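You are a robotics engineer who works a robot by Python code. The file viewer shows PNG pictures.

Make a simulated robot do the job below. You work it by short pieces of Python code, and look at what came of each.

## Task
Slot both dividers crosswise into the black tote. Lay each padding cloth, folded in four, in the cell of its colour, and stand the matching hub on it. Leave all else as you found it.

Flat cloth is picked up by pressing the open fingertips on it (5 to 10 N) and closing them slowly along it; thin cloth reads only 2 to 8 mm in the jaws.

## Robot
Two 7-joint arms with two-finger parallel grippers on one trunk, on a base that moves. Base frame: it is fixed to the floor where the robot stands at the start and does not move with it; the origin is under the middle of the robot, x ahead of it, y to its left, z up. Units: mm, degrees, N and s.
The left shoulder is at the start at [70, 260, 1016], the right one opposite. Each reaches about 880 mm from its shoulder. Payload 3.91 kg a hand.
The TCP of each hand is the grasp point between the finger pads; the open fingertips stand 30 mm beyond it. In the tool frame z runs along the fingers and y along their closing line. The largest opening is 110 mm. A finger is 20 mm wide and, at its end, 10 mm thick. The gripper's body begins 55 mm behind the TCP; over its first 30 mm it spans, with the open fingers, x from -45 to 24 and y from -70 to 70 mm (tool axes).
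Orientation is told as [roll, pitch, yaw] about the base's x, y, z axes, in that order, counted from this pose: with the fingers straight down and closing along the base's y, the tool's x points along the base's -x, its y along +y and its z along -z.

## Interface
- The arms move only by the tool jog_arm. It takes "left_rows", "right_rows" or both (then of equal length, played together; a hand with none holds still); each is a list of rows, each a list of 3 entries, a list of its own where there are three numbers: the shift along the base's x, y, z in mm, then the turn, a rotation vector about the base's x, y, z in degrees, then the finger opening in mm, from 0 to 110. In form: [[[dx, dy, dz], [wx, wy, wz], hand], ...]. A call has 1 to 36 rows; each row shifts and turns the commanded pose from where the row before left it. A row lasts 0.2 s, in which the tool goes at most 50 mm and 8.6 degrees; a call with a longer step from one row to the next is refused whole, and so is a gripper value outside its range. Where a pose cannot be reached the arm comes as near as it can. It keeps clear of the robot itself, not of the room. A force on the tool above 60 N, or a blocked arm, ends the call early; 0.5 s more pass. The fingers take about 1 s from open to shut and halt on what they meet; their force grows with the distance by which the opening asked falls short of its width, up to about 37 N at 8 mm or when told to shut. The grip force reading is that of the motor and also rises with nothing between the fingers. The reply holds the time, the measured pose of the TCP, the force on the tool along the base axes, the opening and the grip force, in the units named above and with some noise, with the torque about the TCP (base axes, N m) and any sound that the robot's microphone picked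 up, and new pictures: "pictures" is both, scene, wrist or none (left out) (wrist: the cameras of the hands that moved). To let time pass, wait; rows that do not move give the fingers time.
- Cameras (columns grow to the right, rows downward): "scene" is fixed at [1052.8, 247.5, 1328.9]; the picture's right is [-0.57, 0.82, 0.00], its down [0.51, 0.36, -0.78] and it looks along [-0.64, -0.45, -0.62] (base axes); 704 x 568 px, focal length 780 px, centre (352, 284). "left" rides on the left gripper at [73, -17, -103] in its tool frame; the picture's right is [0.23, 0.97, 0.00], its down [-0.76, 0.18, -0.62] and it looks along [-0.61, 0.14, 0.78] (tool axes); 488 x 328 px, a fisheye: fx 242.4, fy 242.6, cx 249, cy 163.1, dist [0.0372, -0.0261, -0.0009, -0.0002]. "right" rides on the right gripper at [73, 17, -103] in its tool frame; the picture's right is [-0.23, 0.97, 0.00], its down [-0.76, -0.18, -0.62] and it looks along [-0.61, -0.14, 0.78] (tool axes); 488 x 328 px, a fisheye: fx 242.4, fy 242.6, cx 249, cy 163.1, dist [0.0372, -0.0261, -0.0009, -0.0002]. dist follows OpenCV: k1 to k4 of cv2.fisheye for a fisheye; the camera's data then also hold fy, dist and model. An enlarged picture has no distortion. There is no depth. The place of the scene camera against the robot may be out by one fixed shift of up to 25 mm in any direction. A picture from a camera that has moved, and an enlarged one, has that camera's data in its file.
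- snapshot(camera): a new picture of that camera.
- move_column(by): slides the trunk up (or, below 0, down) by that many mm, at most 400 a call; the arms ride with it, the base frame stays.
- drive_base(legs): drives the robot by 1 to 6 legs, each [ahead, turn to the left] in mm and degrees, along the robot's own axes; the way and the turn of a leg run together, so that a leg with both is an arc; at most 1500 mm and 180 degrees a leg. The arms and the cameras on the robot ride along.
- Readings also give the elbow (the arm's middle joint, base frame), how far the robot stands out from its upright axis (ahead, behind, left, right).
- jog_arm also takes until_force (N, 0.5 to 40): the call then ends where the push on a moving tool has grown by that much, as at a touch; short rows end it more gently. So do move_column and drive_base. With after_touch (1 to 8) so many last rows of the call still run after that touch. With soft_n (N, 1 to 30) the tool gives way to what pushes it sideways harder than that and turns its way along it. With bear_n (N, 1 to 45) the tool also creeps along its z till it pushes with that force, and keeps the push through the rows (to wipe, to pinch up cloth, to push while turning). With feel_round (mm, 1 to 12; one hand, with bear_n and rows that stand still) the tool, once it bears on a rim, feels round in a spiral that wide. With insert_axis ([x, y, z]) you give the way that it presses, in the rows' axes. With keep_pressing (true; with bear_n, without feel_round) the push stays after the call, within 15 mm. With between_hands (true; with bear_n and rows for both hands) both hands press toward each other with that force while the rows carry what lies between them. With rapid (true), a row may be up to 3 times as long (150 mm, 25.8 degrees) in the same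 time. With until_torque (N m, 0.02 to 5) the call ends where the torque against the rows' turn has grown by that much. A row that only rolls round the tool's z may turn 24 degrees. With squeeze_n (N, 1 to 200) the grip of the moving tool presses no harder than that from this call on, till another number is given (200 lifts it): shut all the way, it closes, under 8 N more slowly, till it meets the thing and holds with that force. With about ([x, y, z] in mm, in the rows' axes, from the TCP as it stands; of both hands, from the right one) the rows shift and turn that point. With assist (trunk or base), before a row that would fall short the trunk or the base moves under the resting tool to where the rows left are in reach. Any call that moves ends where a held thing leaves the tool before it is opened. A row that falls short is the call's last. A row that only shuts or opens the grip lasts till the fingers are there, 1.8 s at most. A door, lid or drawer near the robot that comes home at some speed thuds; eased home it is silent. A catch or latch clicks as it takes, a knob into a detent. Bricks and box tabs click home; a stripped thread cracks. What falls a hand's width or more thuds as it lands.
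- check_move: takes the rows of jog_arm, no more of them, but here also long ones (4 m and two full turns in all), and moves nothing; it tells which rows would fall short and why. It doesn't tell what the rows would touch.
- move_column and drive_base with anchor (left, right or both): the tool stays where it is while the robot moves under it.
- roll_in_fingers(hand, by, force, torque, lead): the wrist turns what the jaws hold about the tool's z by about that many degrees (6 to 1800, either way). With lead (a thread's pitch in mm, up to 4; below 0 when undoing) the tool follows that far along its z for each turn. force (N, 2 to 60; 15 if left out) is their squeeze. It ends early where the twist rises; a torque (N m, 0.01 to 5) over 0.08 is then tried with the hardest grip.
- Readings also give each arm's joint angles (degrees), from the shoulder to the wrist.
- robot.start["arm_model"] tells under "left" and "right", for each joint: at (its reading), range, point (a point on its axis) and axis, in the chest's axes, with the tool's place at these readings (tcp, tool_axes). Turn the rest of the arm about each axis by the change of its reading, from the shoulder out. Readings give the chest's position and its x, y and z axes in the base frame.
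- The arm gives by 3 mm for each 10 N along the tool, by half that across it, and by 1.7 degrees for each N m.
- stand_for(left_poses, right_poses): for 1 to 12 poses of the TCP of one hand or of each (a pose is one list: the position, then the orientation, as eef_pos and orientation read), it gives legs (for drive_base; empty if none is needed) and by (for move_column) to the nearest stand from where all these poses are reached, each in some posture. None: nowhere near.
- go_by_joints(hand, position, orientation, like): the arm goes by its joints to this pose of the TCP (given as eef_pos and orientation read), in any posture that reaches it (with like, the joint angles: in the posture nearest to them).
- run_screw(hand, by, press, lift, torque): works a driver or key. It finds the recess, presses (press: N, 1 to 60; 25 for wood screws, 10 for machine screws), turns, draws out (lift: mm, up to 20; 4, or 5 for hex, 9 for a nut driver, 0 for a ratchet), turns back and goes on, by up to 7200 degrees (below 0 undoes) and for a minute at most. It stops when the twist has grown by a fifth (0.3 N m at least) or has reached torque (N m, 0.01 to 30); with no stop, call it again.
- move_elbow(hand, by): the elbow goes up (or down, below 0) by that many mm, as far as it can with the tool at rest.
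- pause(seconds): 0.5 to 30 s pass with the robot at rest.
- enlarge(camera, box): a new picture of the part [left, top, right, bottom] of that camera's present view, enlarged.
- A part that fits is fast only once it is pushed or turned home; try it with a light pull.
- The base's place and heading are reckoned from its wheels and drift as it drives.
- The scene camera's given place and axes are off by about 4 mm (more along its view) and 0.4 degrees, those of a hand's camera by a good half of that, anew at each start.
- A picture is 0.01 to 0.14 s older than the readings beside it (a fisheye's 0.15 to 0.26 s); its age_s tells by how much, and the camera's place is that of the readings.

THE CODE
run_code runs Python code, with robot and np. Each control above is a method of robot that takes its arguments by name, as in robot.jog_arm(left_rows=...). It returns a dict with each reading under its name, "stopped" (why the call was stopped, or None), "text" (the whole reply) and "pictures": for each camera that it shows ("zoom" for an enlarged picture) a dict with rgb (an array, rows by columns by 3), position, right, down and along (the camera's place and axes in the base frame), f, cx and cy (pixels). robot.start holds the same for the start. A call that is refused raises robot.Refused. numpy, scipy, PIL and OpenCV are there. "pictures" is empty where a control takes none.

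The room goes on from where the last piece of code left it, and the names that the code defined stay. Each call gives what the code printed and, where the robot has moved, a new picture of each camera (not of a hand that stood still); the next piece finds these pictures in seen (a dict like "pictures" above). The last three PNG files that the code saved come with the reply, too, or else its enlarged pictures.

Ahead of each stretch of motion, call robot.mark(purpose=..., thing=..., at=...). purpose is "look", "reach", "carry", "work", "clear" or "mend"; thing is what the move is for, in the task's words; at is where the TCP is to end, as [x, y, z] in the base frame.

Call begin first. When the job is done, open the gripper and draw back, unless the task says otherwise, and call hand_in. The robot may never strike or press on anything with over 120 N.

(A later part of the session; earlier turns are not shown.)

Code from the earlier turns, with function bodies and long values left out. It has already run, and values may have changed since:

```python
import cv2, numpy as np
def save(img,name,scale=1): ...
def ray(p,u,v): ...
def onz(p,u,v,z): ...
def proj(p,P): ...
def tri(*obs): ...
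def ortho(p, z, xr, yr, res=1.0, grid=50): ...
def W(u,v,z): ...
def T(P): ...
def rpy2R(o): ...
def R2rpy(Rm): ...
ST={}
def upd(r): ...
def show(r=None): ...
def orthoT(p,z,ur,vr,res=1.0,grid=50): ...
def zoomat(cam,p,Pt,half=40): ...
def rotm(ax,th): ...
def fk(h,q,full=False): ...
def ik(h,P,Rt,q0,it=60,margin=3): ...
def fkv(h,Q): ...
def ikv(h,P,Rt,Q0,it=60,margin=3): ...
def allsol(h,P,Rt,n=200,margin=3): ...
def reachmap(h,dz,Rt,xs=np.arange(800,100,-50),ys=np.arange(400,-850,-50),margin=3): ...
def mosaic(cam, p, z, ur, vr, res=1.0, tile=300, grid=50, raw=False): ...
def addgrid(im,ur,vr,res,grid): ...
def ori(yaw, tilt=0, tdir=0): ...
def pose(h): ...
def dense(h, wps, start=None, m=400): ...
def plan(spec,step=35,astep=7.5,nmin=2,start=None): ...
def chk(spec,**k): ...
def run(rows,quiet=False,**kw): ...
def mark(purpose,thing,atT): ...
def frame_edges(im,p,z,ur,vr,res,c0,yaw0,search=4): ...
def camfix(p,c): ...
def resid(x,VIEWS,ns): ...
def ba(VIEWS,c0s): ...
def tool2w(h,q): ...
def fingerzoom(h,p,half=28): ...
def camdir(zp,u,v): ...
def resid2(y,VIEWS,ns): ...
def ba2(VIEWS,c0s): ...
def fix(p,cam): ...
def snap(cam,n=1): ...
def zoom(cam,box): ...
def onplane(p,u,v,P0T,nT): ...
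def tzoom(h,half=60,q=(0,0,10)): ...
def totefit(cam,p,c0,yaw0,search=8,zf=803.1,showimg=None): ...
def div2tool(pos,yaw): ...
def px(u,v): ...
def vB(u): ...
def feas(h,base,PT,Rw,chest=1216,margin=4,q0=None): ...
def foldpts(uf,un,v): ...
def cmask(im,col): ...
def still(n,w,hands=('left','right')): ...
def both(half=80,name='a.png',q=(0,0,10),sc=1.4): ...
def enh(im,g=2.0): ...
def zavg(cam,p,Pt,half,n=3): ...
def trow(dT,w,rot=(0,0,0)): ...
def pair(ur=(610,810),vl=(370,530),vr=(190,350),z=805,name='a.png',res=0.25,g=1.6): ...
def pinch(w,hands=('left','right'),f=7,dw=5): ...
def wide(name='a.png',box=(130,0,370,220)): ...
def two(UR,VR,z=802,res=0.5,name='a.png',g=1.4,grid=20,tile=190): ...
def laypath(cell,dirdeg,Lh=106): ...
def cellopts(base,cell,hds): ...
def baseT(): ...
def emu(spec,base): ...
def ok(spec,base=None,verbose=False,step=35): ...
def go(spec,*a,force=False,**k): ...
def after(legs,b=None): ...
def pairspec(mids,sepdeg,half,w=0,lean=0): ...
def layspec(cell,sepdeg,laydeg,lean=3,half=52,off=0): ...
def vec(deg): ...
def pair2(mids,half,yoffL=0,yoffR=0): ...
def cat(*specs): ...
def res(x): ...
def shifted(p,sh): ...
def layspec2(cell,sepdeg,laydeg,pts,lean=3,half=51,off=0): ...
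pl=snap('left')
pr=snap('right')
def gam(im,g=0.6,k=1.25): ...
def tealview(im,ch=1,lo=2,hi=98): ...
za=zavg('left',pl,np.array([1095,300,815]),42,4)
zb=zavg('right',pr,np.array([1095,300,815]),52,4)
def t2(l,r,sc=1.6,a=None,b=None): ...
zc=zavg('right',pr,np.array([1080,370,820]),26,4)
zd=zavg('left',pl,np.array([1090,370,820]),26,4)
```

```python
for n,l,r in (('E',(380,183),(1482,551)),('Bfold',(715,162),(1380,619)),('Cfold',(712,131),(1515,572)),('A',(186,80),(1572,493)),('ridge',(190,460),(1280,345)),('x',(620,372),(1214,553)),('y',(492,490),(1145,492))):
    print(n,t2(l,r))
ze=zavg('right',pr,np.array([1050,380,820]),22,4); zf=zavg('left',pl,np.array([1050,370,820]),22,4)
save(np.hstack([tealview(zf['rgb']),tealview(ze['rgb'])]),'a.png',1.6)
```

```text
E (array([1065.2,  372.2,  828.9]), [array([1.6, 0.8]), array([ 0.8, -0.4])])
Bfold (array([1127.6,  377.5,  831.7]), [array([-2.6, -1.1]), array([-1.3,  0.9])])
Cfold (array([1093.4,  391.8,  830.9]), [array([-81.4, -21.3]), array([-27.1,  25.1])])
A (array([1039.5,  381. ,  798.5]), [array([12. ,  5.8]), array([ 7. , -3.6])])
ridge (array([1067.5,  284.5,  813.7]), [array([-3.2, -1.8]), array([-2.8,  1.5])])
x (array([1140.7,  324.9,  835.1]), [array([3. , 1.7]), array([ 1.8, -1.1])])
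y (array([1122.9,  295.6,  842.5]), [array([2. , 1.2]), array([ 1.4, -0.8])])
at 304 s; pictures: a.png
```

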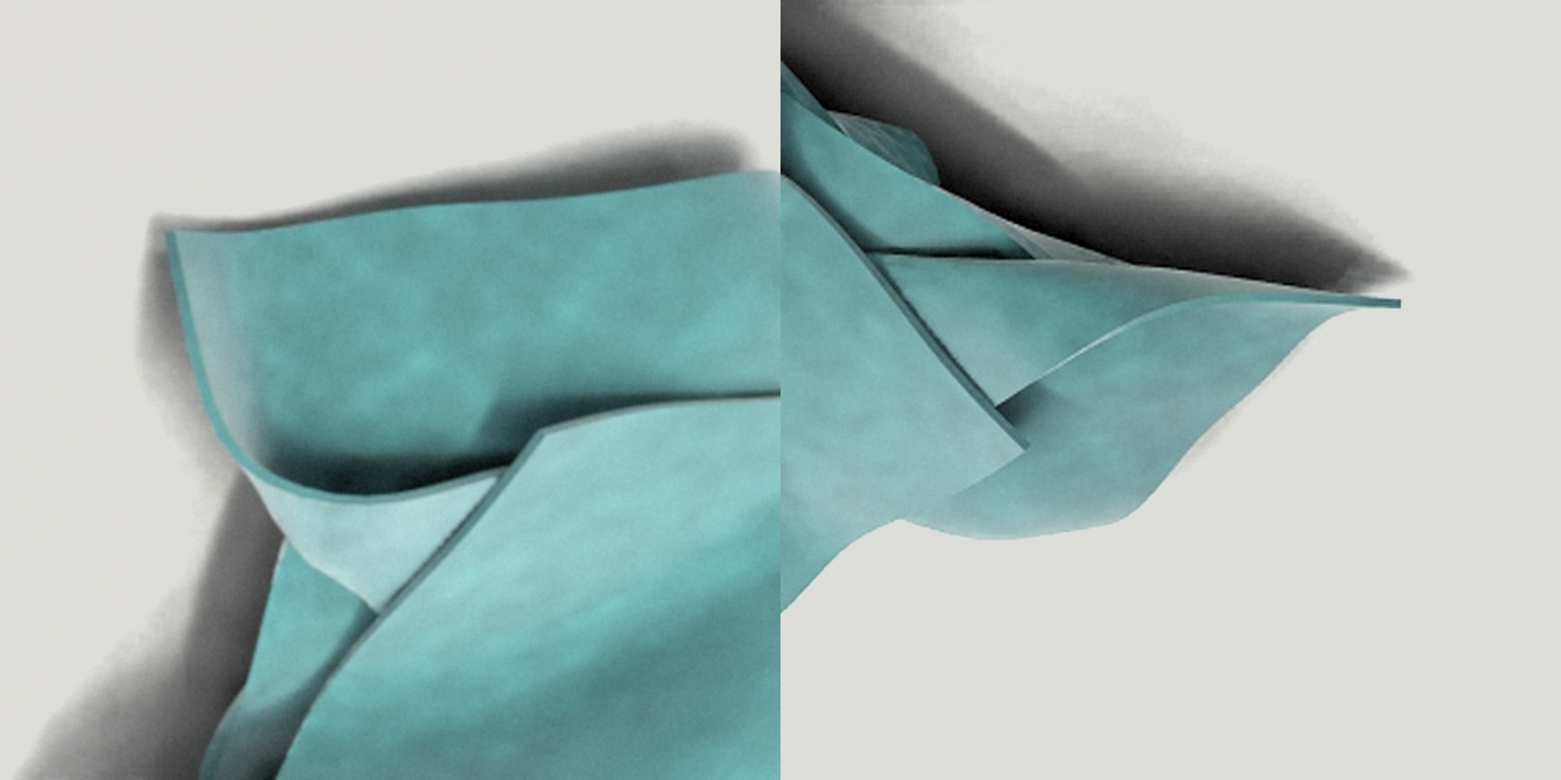

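```python
spec={'right':[(np.array([980,270,975]),ori(150),34),(np.array([1111,224,890]),ori(216),28)]}
print(ok(spec,verbose=True), ok({'right':spec['right']+[(np.array([1111,224,831]),ori(216),28)]},verbose=True))
mark('reach','teal cloth: free corner',[1111,224,832])
go(spec)
robot.pause(seconds=0.6)
pr=snap('right')
im=mosaic('right',pr,802,(1020,1180),(170,330),0.25,160,raw=True)
save(addgrid(gam(im,0.7,1.2),(1020,1180),(170,330),0.25,20),'a.png')
zb=zavg('right',pr,np.array([1100,260,815]),75,3); save(tealview(zb['rgb']),'b.png',1.6)
```

```text
True True
left T [832.24 427.56 989.9 ] rpy [-0.3, -3.1, -83.8] w 39.5 gf 0.1 F [0.3, -0.4, -0.1] J [108.7, 13.1, -106.8, 119.8, -67.4, 11.0, 71.6]
right T [1111.09  223.47  890.3 ] rpy [0.0, 0.2, -122.2] w 27.8 gf 0.0 F [0.0, -0.1, 0.1] J [99.5, 15.5, -126.5, 75.0, -58.8, 17.1, -45.6]
base T [465.22 212.57] 40.6 chest z 1216.2 t 308.9
at 309 s; pictures: scene, right, a.png, b.png
```

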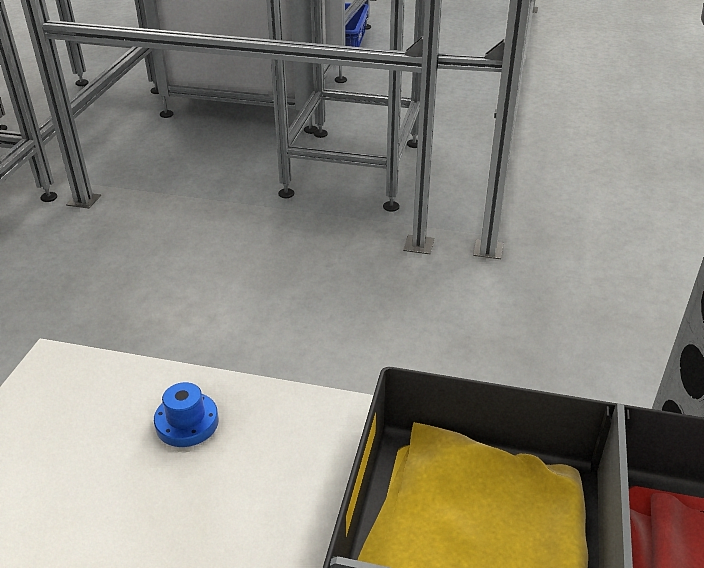

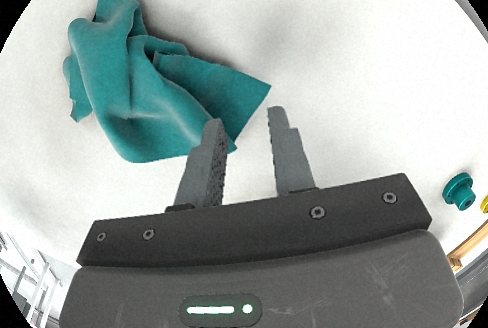

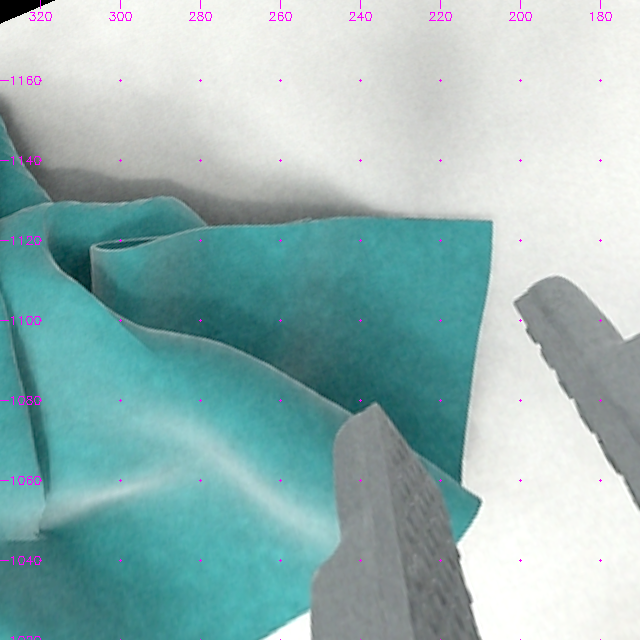

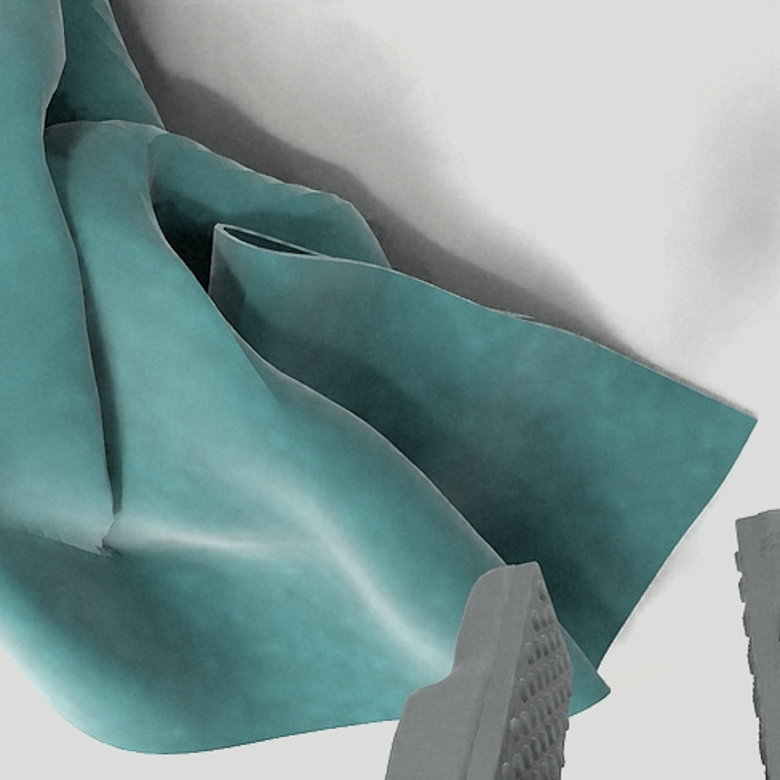

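```python
pD=np.array([1110.3,222.8])
go({'right':[(np.r_[pD,836],ori(222),30)]},step=25,quiet=True)
mark('work','teal cloth: pinch the corner',np.r_[pD,831])
r=pinch(30,hands=('right',),f=7,dw=5)
```

```text
left T [831.25 427.52 990.4 ] rpy [-0.2, -3.1, -83.7] w 39.5 gf 0.0 F [0.4, -0.1, 0.0] J [108.8, 13.1, -106.8, 119.8, -67.4, 11.0, 71.6]
right T [1110.75  224.25  831.4 ] rpy [-0.4, 0.0, -116.4] w 0.0 gf 27.8 F [-1.3, -0.4, 7.2] J [92.0, 14.2, -125.8, 68.6, -57.0, 14.3, -54.9]
base T [465.22 212.57] 40.6 chest z 1215.9 t 315.0
at 315 s; pictures: scene, right
```

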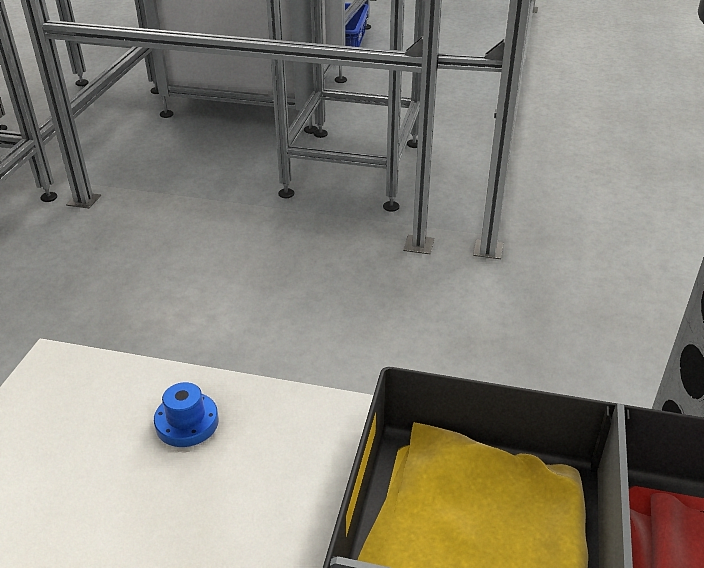

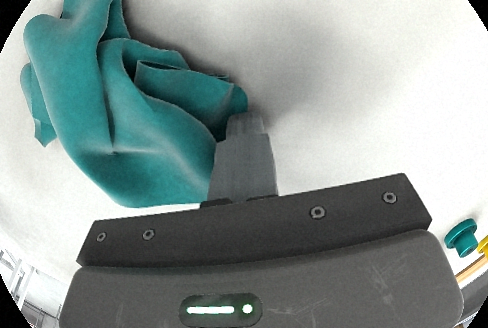

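```python
pr=snap('right')
zb=zoom('right',(190,50,310,170)); pl=snap('left'); za=zavg('left',pl,np.array([1110,235,815]),20,3)
save(np.hstack([gam(za['rgb']),gam(zb['rgb'])]),'a.png',1.5)
```

```text
at 315 s; pictures: a.png
```

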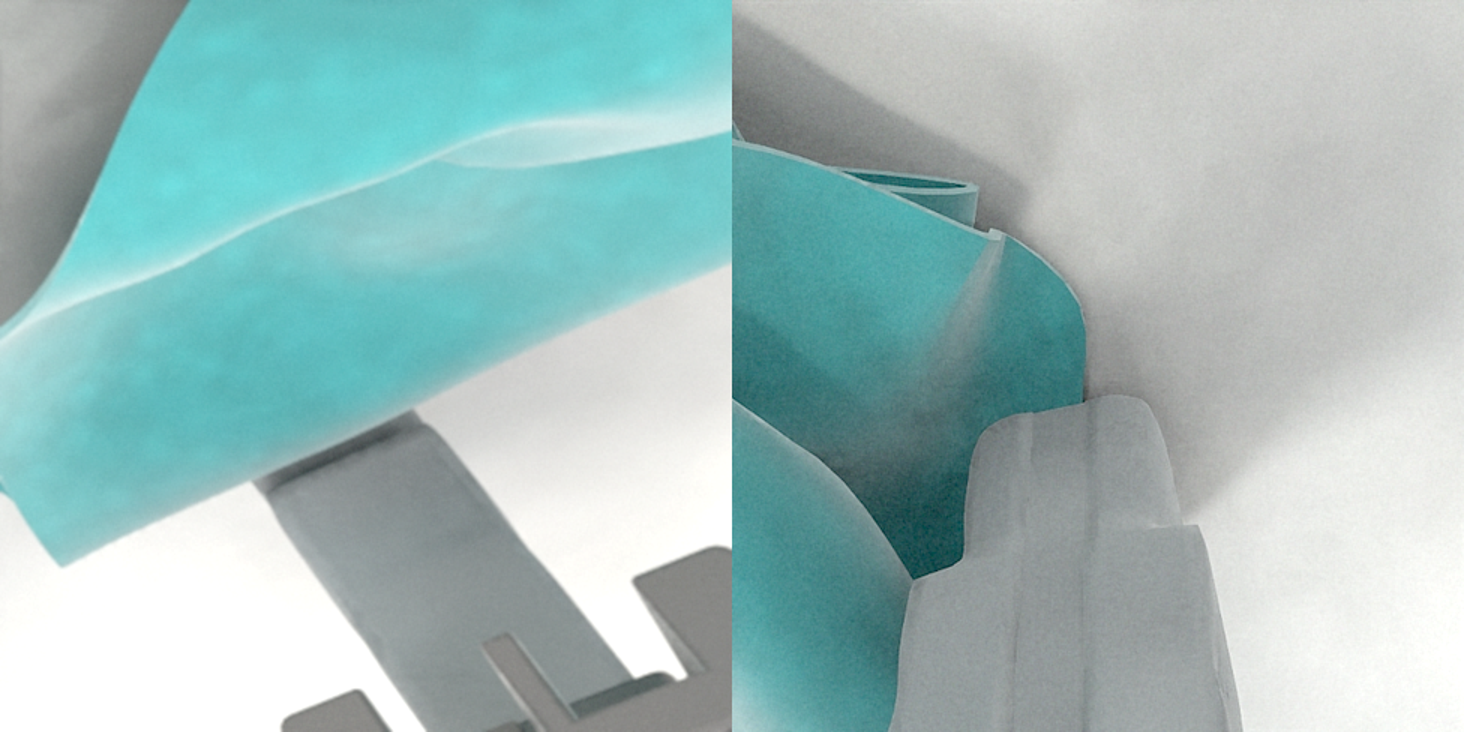

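```python
mark('mend','teal cloth: pinch the corner again',np.r_[pD,875])
go({'right':[(np.r_[pD,850],ori(222),0),(np.r_[pD,880],ori(222),42)]},step=20)
robot.pause(seconds=0.6)
pr=snap('right')
im=mosaic('right',pr,802,(1040,1160),(180,300),0.2,120,raw=True)
save(addgrid(gam(im,0.7,1.2),(1040,1160),(180,300),0.2,20),'a.png')
zb=zavg('right',pr,np.array([1105,240,805]),45,3); save(tealview(zb['rgb']),'b.png',1.4)
```

```text
left T [832.5  427.67 989.9 ] rpy [-0.3, -3.1, -83.7] w 39.5 gf 0.1 F [0.8, -0.5, -0.1] J [108.8, 13.1, -106.8, 119.8, -67.4, 11.1, 71.6]
right T [1110.    222.62  876.2 ] rpy [0.2, 0.0, -116.6] w 41.9 gf 0.1 F [0.0, 0.1, -0.2] J [96.9, 15.9, -123.9, 73.7, -60.7, 14.8, -53.0]
base T [465.22 212.57] 40.6 chest z 1215.8 t 316.0
at 317 s; pictures: scene, right, a.png, b.png
```

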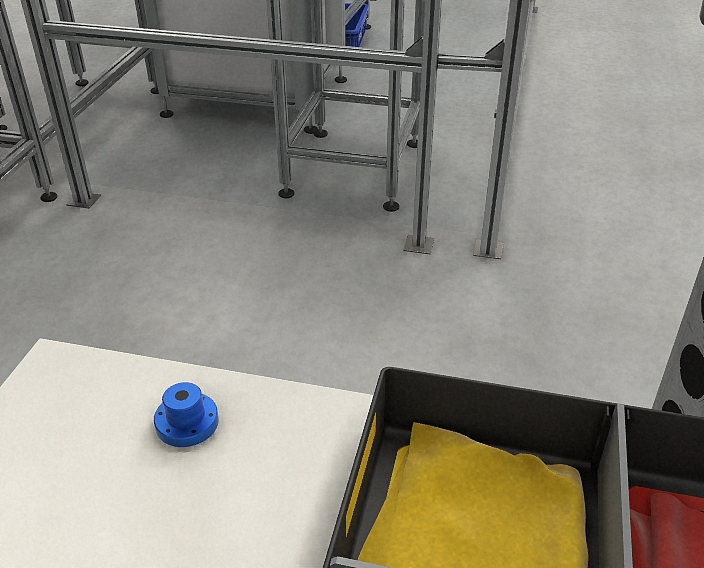

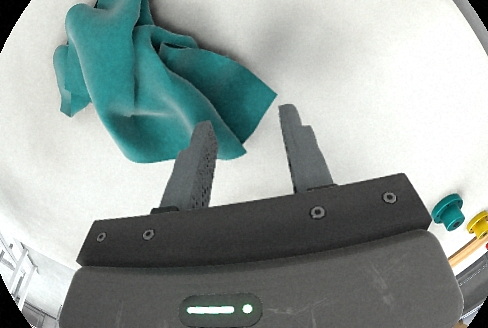

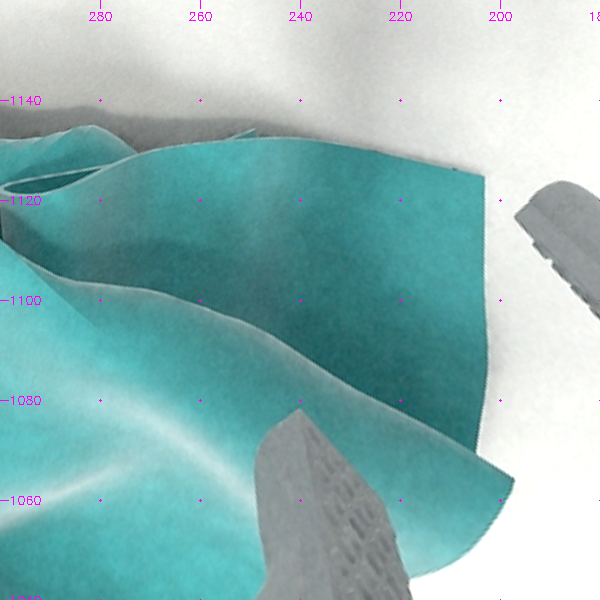

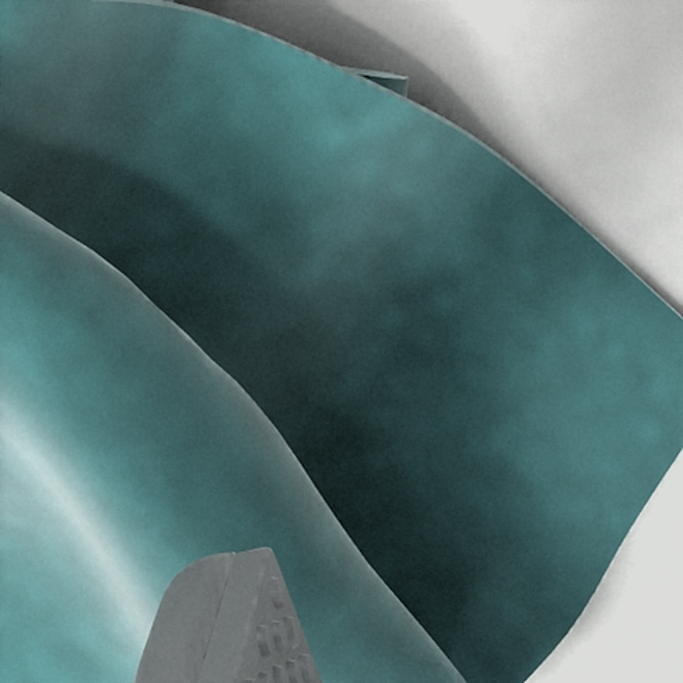

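```python
tip=np.array([1124.5,203,0]); b=vec(131)
pD=(tip+29*b)[:2]
go({'right':[(tip+10*b+[0,0,856],ori(221),41),(tip+14*b+[0,0,839],ori(221),41),(tip+29*b+[0,0,836],ori(221),41)]},step=14,quiet=True)
r=pinch(41,hands=('right',),f=7,dw=5)
```

```text
left T [831.61 427.59 990.2 ] rpy [-0.2, -3.1, -83.7] w 39.5 gf 0.1 F [0.8, 0.1, -0.1] J [108.7, 13.1, -106.8, 119.8, -67.4, 11.0, 71.6]
right T [1105.35  224.99  831.8 ] rpy [0.0, 0.3, -117.2] w 2.1 gf 37.4 F [-1.6, 0.0, 7.2] J [91.8, 14.9, -124.3, 70.5, -57.9, 12.3, -53.3]
base T [465.22 212.57] 40.6 chest z 1215.8 t 323.5
at 324 s; pictures: scene, right
```

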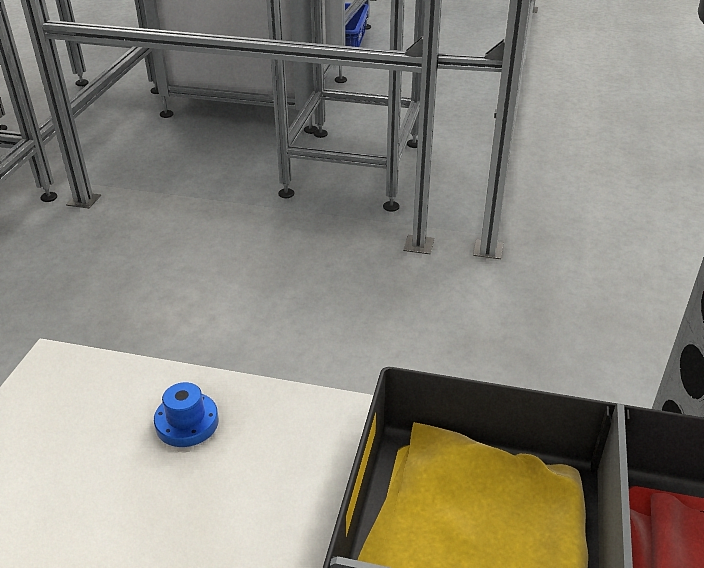

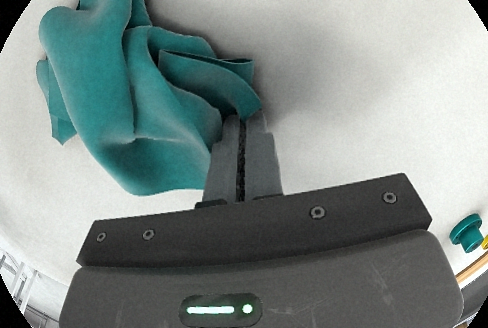

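```python
spec={'right':[(np.array([1100,180,880]),ori(200),0),(np.array([990,200,915]),ori(150),0),(np.array([865,245,900]),ori(115),0)],
      'left':[(np.array([860,435,990]),ori(245),40),(np.array([930,450,985]),ori(225),40),(np.array([985,450,975]),ori(205),40)]}
mark('work','teal cloth: spread it out',[865,245,900])
go(spec,step=28)
robot.pause(seconds=0.6)
two((820,1200),(160,460),z=805,res=0.6)
```

```text
left T [985.49 449.8  974.5 ] rpy [-0.2, 0.1, -133.4] w 39.5 gf 0.0 F [0.4, -0.2, 0.3] J [108.5, 0.4, -120.6, 80.1, -63.0, 23.1, -4.0]
right T [865.36 244.19 896.9 ] rpy [0.4, -0.3, 136.5] w 2.1 gf 37.6 F [0.3, 0.1, 0.2] J [97.5, 12.6, -112.8, 123.9, -67.9, -5.1, 103.1]
base T [465.22 212.57] 40.6 chest z 1215.8 t 327.1
at 328 s; pictures: scene, right, left, a.png
```

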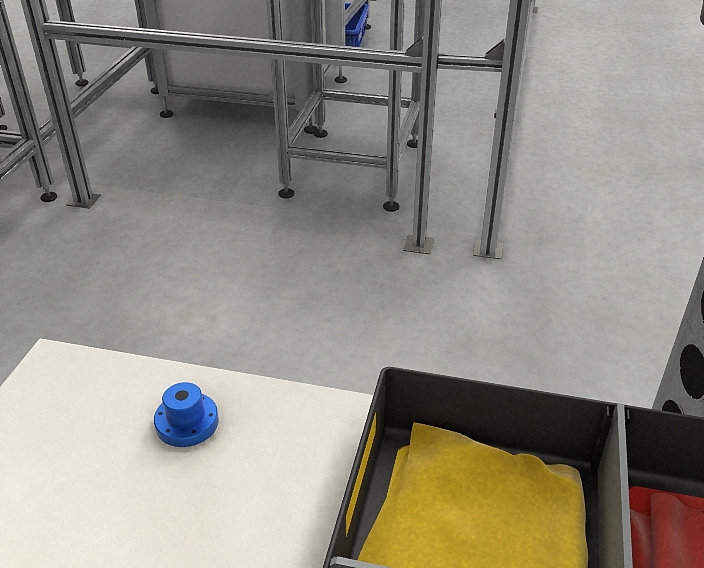

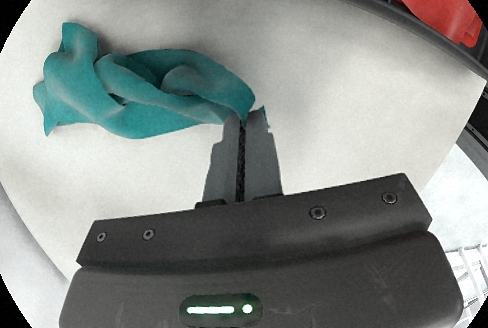

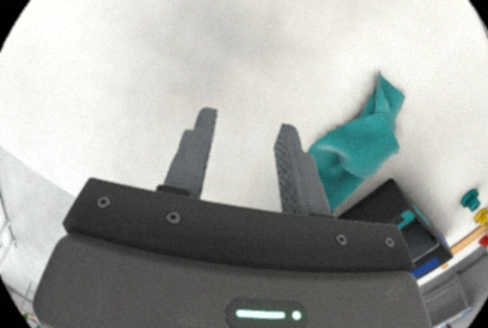

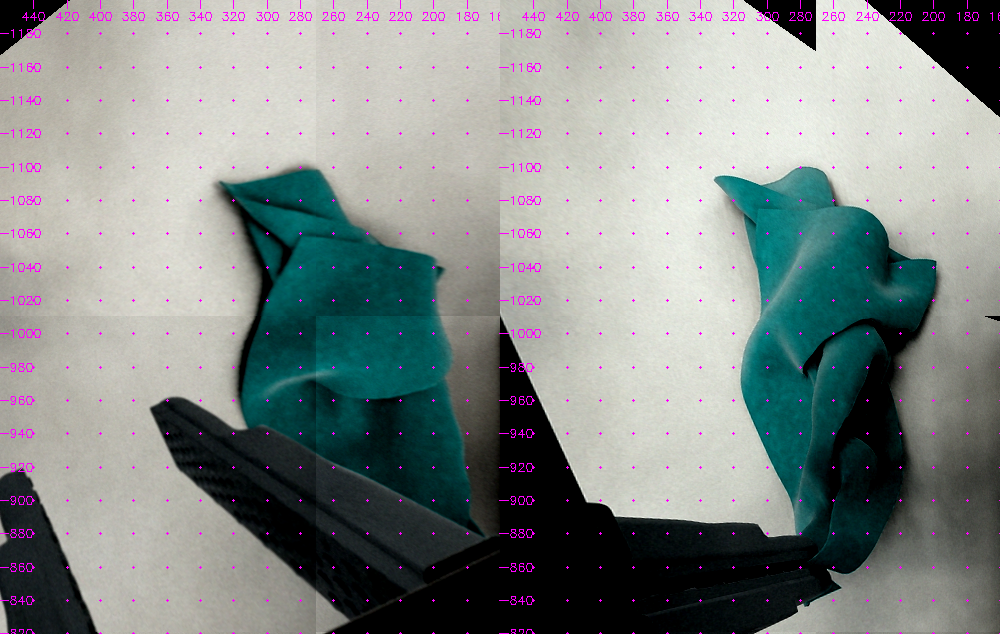

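```python
pl=snap('left');pr=snap('right')
za=zavg('left',pl,np.array([1030,275,815]),50,4); zb=zavg('right',pr,np.array([1030,275,815]),50,4)
save(np.hstack([tealview(za['rgb']),tealview(zb['rgb'])]),'a.png',1.6)
print(T(za['position']),T(zb['position']))
```

```text
[1047.09  496.7  1078.22] [ 880.62  168.89 1000.34]
at 328 s; pictures: a.png
```

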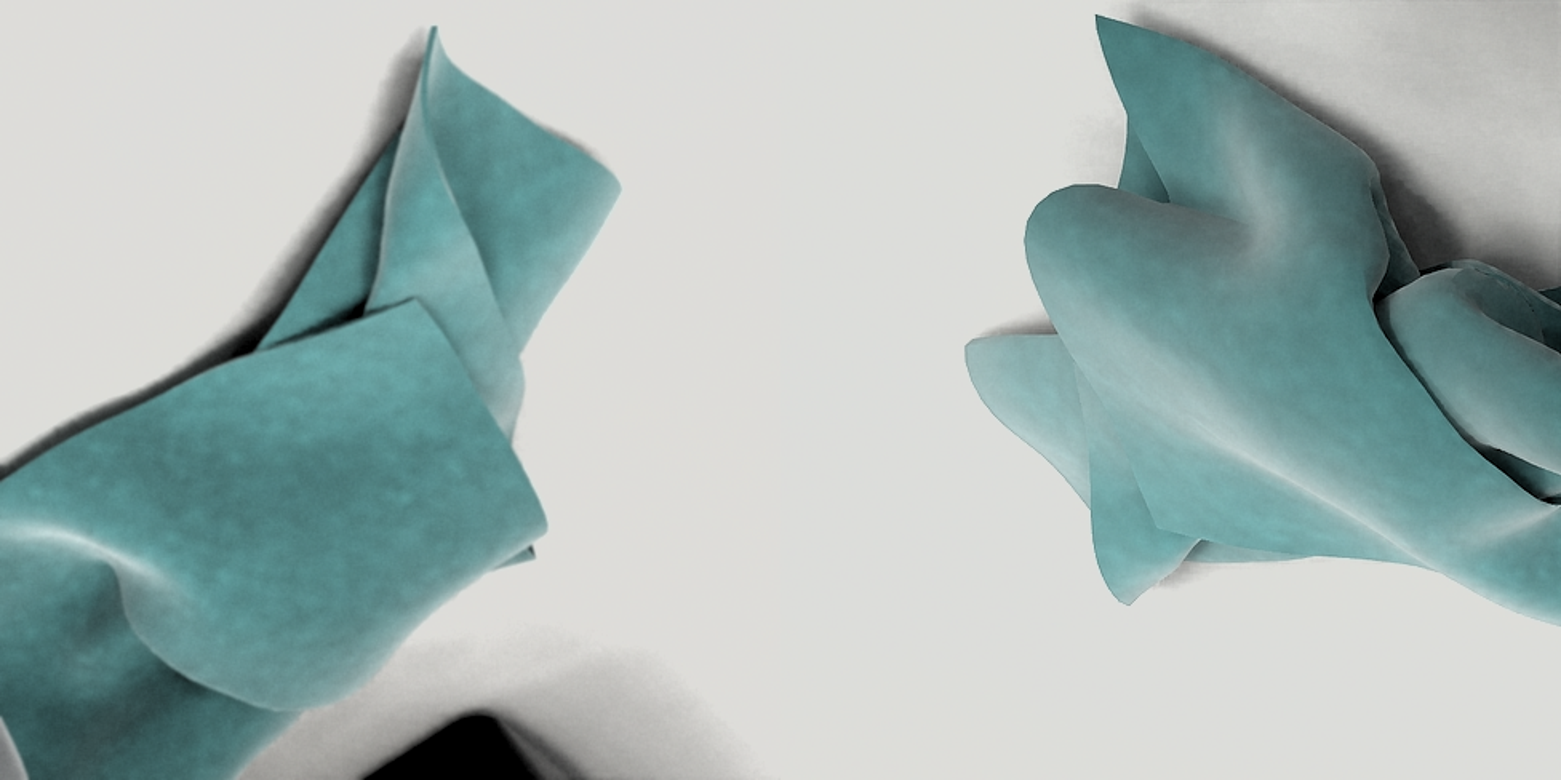

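```python
for P,tl in (((980,290,1220),0),((980,290,1220),20),((980,290,1220),35),((980,290,1180),0),((980,290,1150),0),((950,290,1220),35)):
    spec={'right':[(np.array([940,265,1050]),ori(112,tl*0.4,10),0),(np.array(P),ori(110,tl,10),0)]}
    print(P,tl,ok(spec))
```

```text
(980, 290, 1220) 0 True
(980, 290, 1220) 20 True
(980, 290, 1220) 35 True
(980, 290, 1180) 0 True
(980, 290, 1150) 0 True
(950, 290, 1220) 35 True
at 328 s; pictures: scene
```

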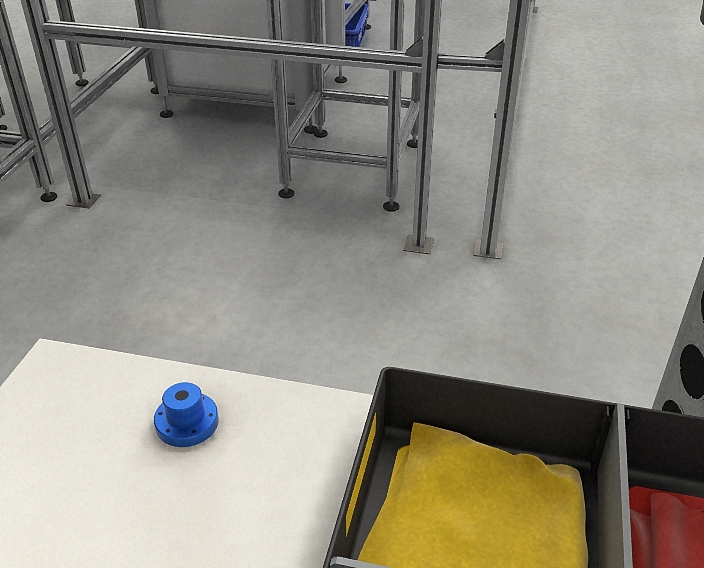

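```python
spec={'right':[(np.array([950,265,1050]),ori(112,6,10),0),(np.array([1005,285,1225]),ori(110,15,10),0)]}
mark('work','teal cloth: spread it out',[1005,285,1225])
go(spec,step=30)
robot.pause(seconds=0.8)
pl=snap('left');pr=snap('right')
za=zavg('left',pl,np.array([1015,285,900]),80,3); zb=zavg('right',pr,np.array([1015,285,950]),60,3)
save(np.hstack([tealview(za['rgb']),tealview(zb['rgb'])]),'a.png',1.6)
print(ST['right'].get('elbow') if isinstance(ST.get('right'),dict) else '')
```

```text
left T [985.12 449.95 974.6 ] rpy [-0.2, 0.1, -133.4] w 39.5 gf 0.1 F [0.3, -0.3, 0.0] J [108.5, 0.4, -120.6, 80.2, -63.0, 23.0, -3.9]
right T [1004.39  285.4  1225.1 ] rpy [-14.9, 2.3, 131.2] w 2.1 gf 36.8 F [0.0, -0.2, -0.3] J [139.3, 11.1, -114.8, 97.1, -70.9, 31.1, 82.3]
base T [465.22 212.57] 40.6 chest z 1216.2 t 330.8
at 334 s; pictures: scene, right, a.png
```

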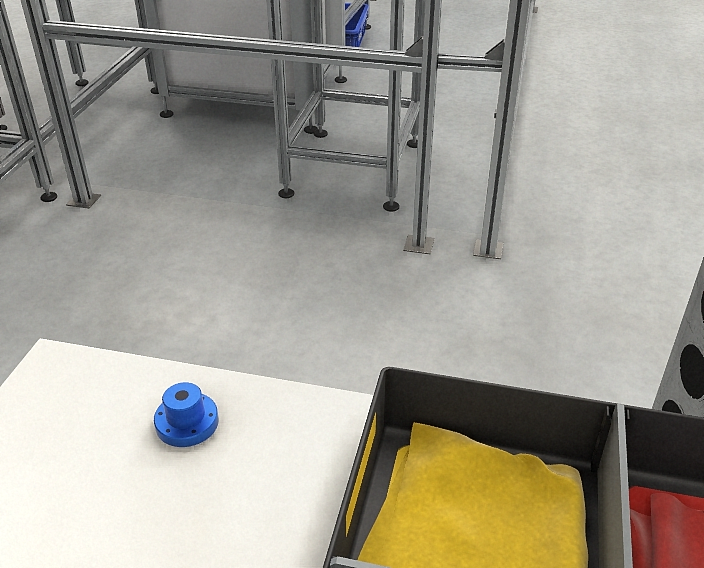

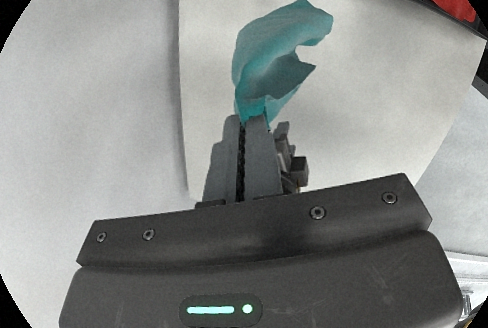

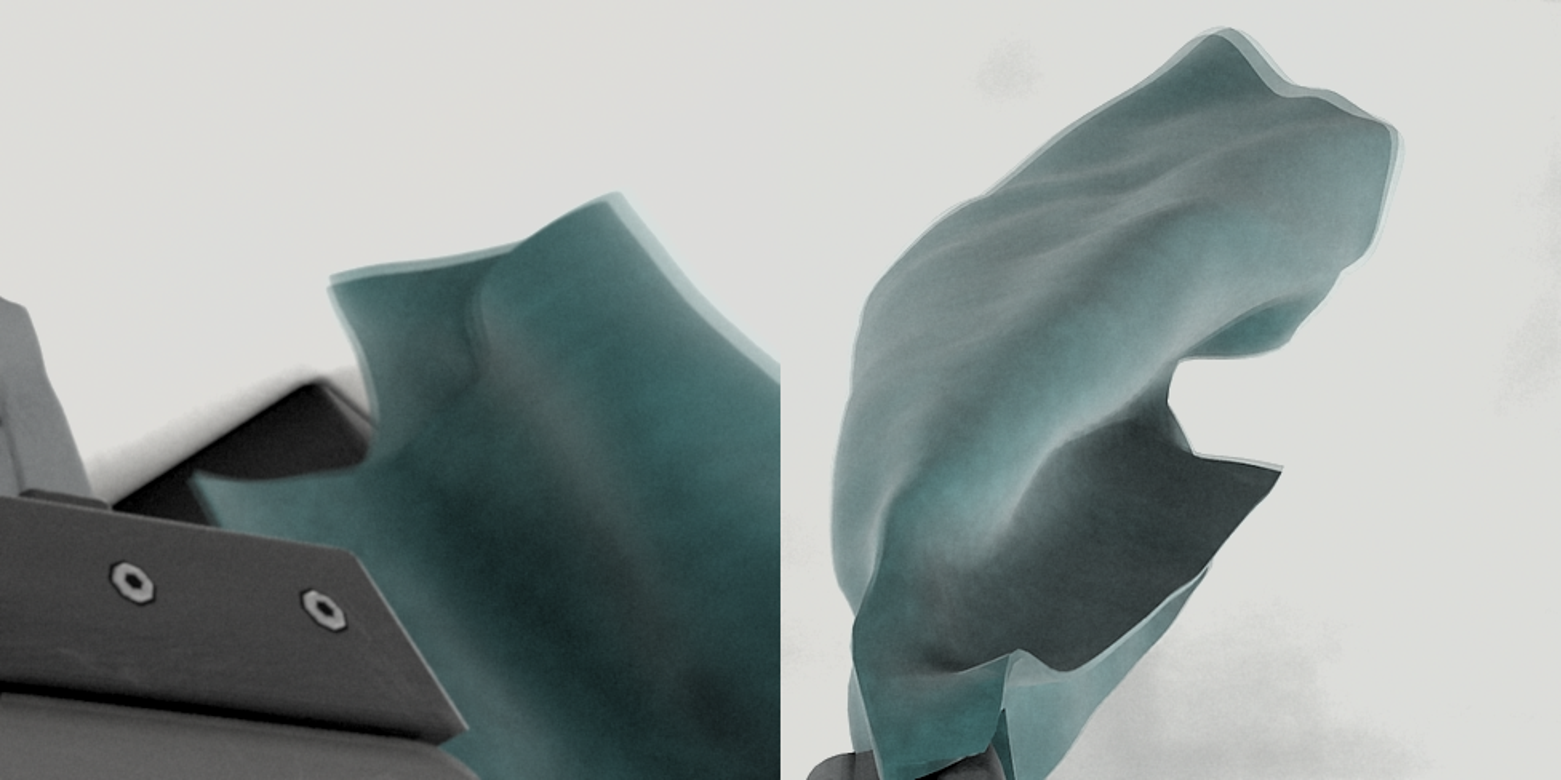

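```python
robot.pause(seconds=2)
pl=snap('left');pr=snap('right')
za=zavg('left',pl,np.array([975,300,935]),50,2); zb=zavg('right',pr,np.array([975,300,960]),40,2)
save(np.hstack([tealview(za['rgb']),tealview(zb['rgb'])]),'a.png',1.6)
save(pl['rgb'],'b.png',2)
print(T(za['position']),T(zb['position']))
```

```text
[1047.04  496.83 1078.12] [ 986.47  203.78 1323.24]
at 336 s; pictures: scene, a.png, b.png
```

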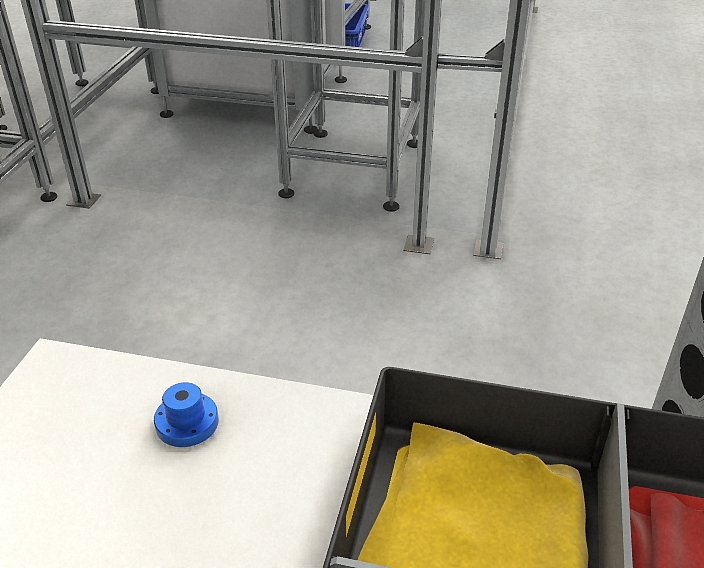

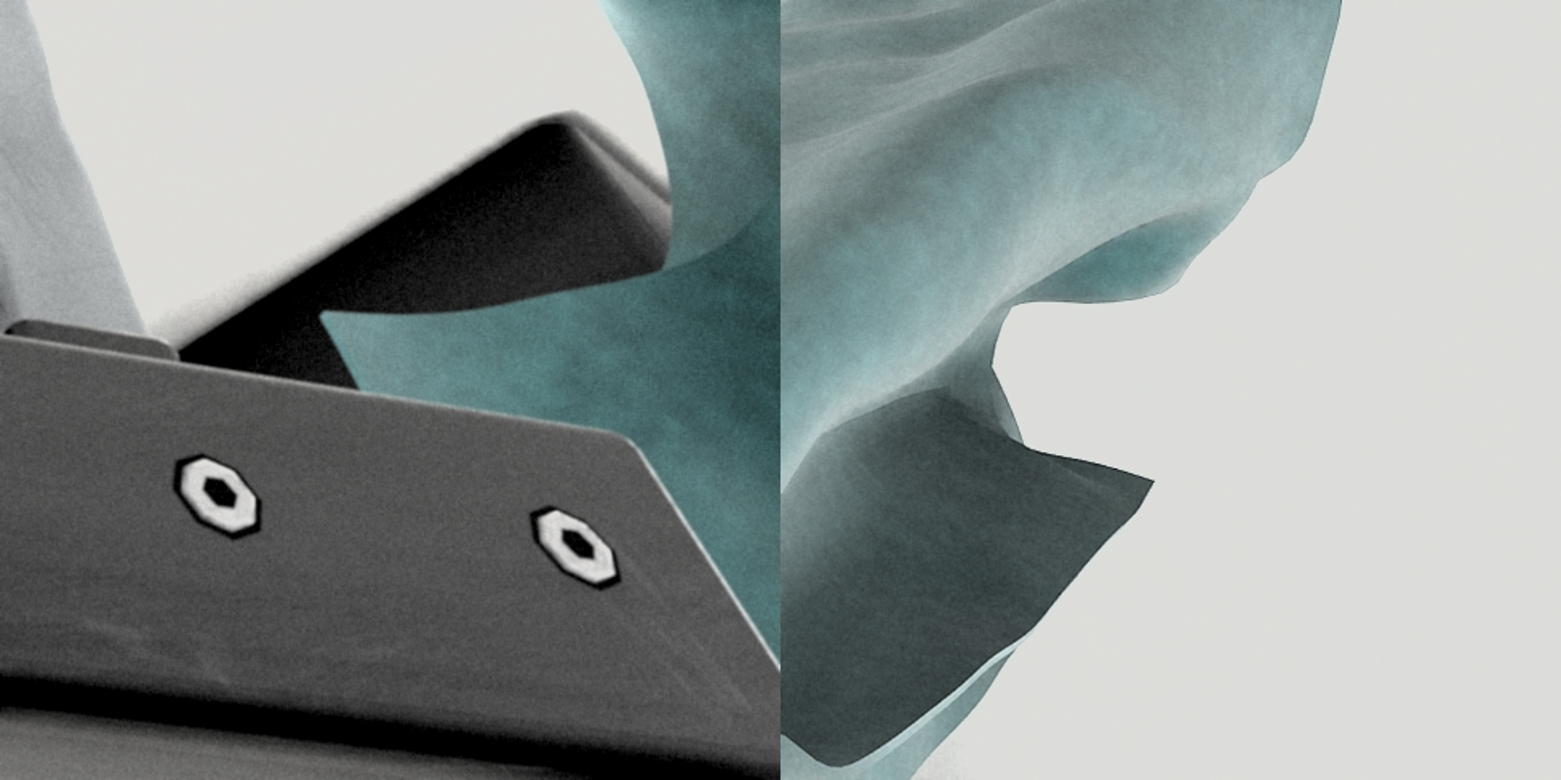

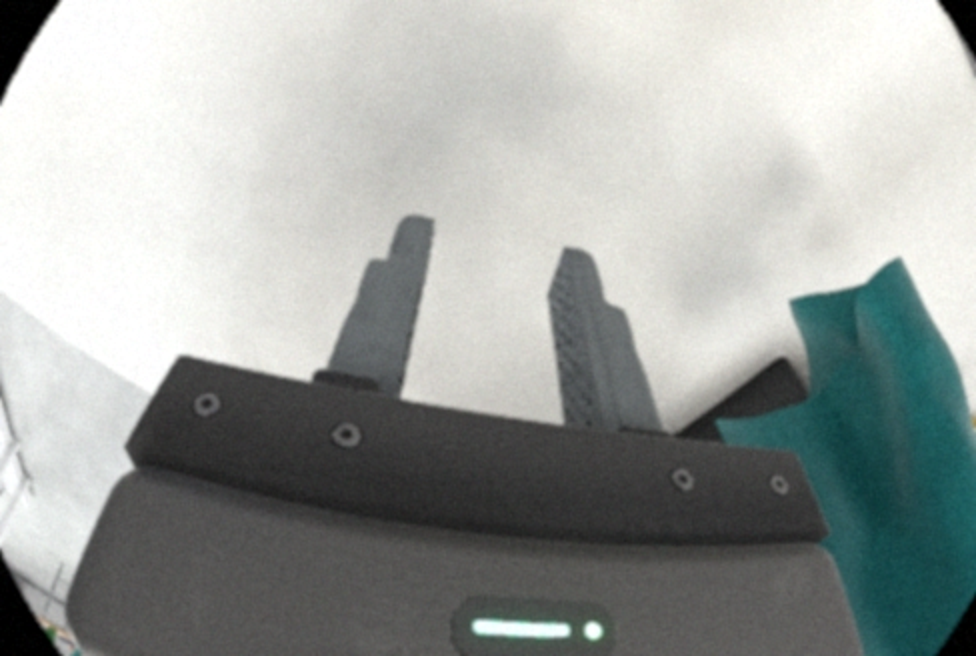

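```python
print('E',t2((321,313),(1154,481)))
def curve_match(a,b,la,rb,sc=1.6):
    rb=np.array(rb,float); dense=np.vstack([np.linspace(rb[i],rb[i+1],30) for i in range(len(rb)-1)])
    for l in la:
        best=min(((np.linalg.norm(t2(l,r,sc,a,b)[1][0]),tuple(r)) for r in dense))
        print(l,np.round(best[1]),round(best[0],1),t2(l,best[1],sc,a,b)[0])
curve_match(za,zb,[(400,314),(480,309),(580,288),(664,268),(670,190)],[(1154,481),(1090,460),(1026,446),(992,368),(1012,305)])
curve_match(za,zb,[(340,350),(358,388)],[(1154,481),(1138,512),(1080,570),(1030,632),(930,705),(840,766)])
curve_match(za,zb,[(400,314),(480,309),(580,288),(664,268)],[(1154,481),(1138,512),(1080,570),(1030,632),(930,705),(840,766)])
```

```text
E (array([973.7, 310.3, 936.4]), [array([-21.2,  10.9]), array([-15.7,  -9. ])])
(400, 314) [1048.  451.] 0.4 [990.  308.6 942.7]
(480, 309) [1012.  414.] 0.2 [998.7 302.8 944.4]
(580, 288) [1012.  305.] 10.1 [1006.1  285.2  937.2]
(664, 268) [1012.  305.] 36.4 [1011.5  284.   939.5]
(670, 190) [1012.  305.] 51.9 [1015.4  285.9  929.9]
(340, 350) [978. 670.] 0.1 [992.3 344.5 968.7]
(358, 388) [985. 665.] 0.1 [991.2 341.7 972.5]
(400, 314) [905. 722.] 0.4 [1004.   355.2  976.2]
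(480, 309) [843. 764.] 0.5 [1013.7  362.6  985.7]
(580, 288) [840. 766.] 28.8 [1018.1  361.5  987.7]
(664, 268) [840. 766.] 55.5 [1021.6  360.6  989.1]
at 336 s; pictures: none, as the robot has not moved
```

```python
E=np.array([974,316,938.])
for tau,td in ((50,-15),(45,-25),(40,-20)):
    f=np.r_[np.sin(np.radians(tau))*vec(td)[:2],-np.cos(np.radians(tau))]
    R=ori(180+td,tau,td)
    pre=E-f*45-vec(td)*35; gr=E-f*5
    spec={'left':[(np.array([900,420,985]),ori(190,tau*0.6,td),40),(pre,R,40),(gr,R,40)]}
    print(tau,td,np.round(pre),ok(spec,verbose=True))
```

```text
50 -15 [907. 334. 967.] True
45 -25 [913. 344. 970.] True
40 -20 [914. 338. 972.] True
at 336 s; pictures: scene
```

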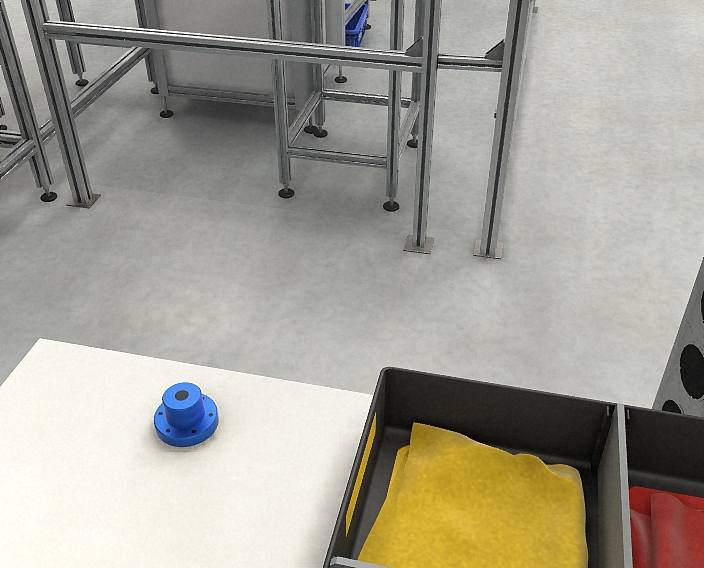

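```python
za0,zb0=za,zb
tau,td=50,-15
R=ori(180+td,tau,td)
mark('reach','teal cloth: hanging corner',E)
go({'left':[(np.array([905,420,985]),ori(190,30,td),40),(np.array([900,340,972]),R,40)]})
robot.pause(seconds=0.8)
pl=snap('left');pr=snap('right')
za=zavg('left',pl,np.array([985,305,940]),75,2); zb=zavg('right',pr,np.array([975,300,960]),40,2)
save(np.hstack([tealview(za['rgb']),tealview(zb['rgb'])]),'a.png',1.6)
```

```text
left T [900.55 339.85 972.2 ] rpy [-0.2, 50.0, -173.8] w 39.5 gf 0.1 F [0.8, -0.1, 0.4] J [106.6, -3.3, -121.0, 129.6, -57.4, -55.8, 3.2]
right T [1004.66  284.97 1225.  ] rpy [-15.0, 2.2, 131.2] w 2.1 gf 37.4 F [0.0, -0.1, 0.0] J [139.4, 11.1, -114.8, 97.0, -70.9, 31.1, 82.2]
base T [465.22 212.57] 40.6 chest z 1215.2 t 338.5
at 339 s; pictures: scene, left, a.png
```

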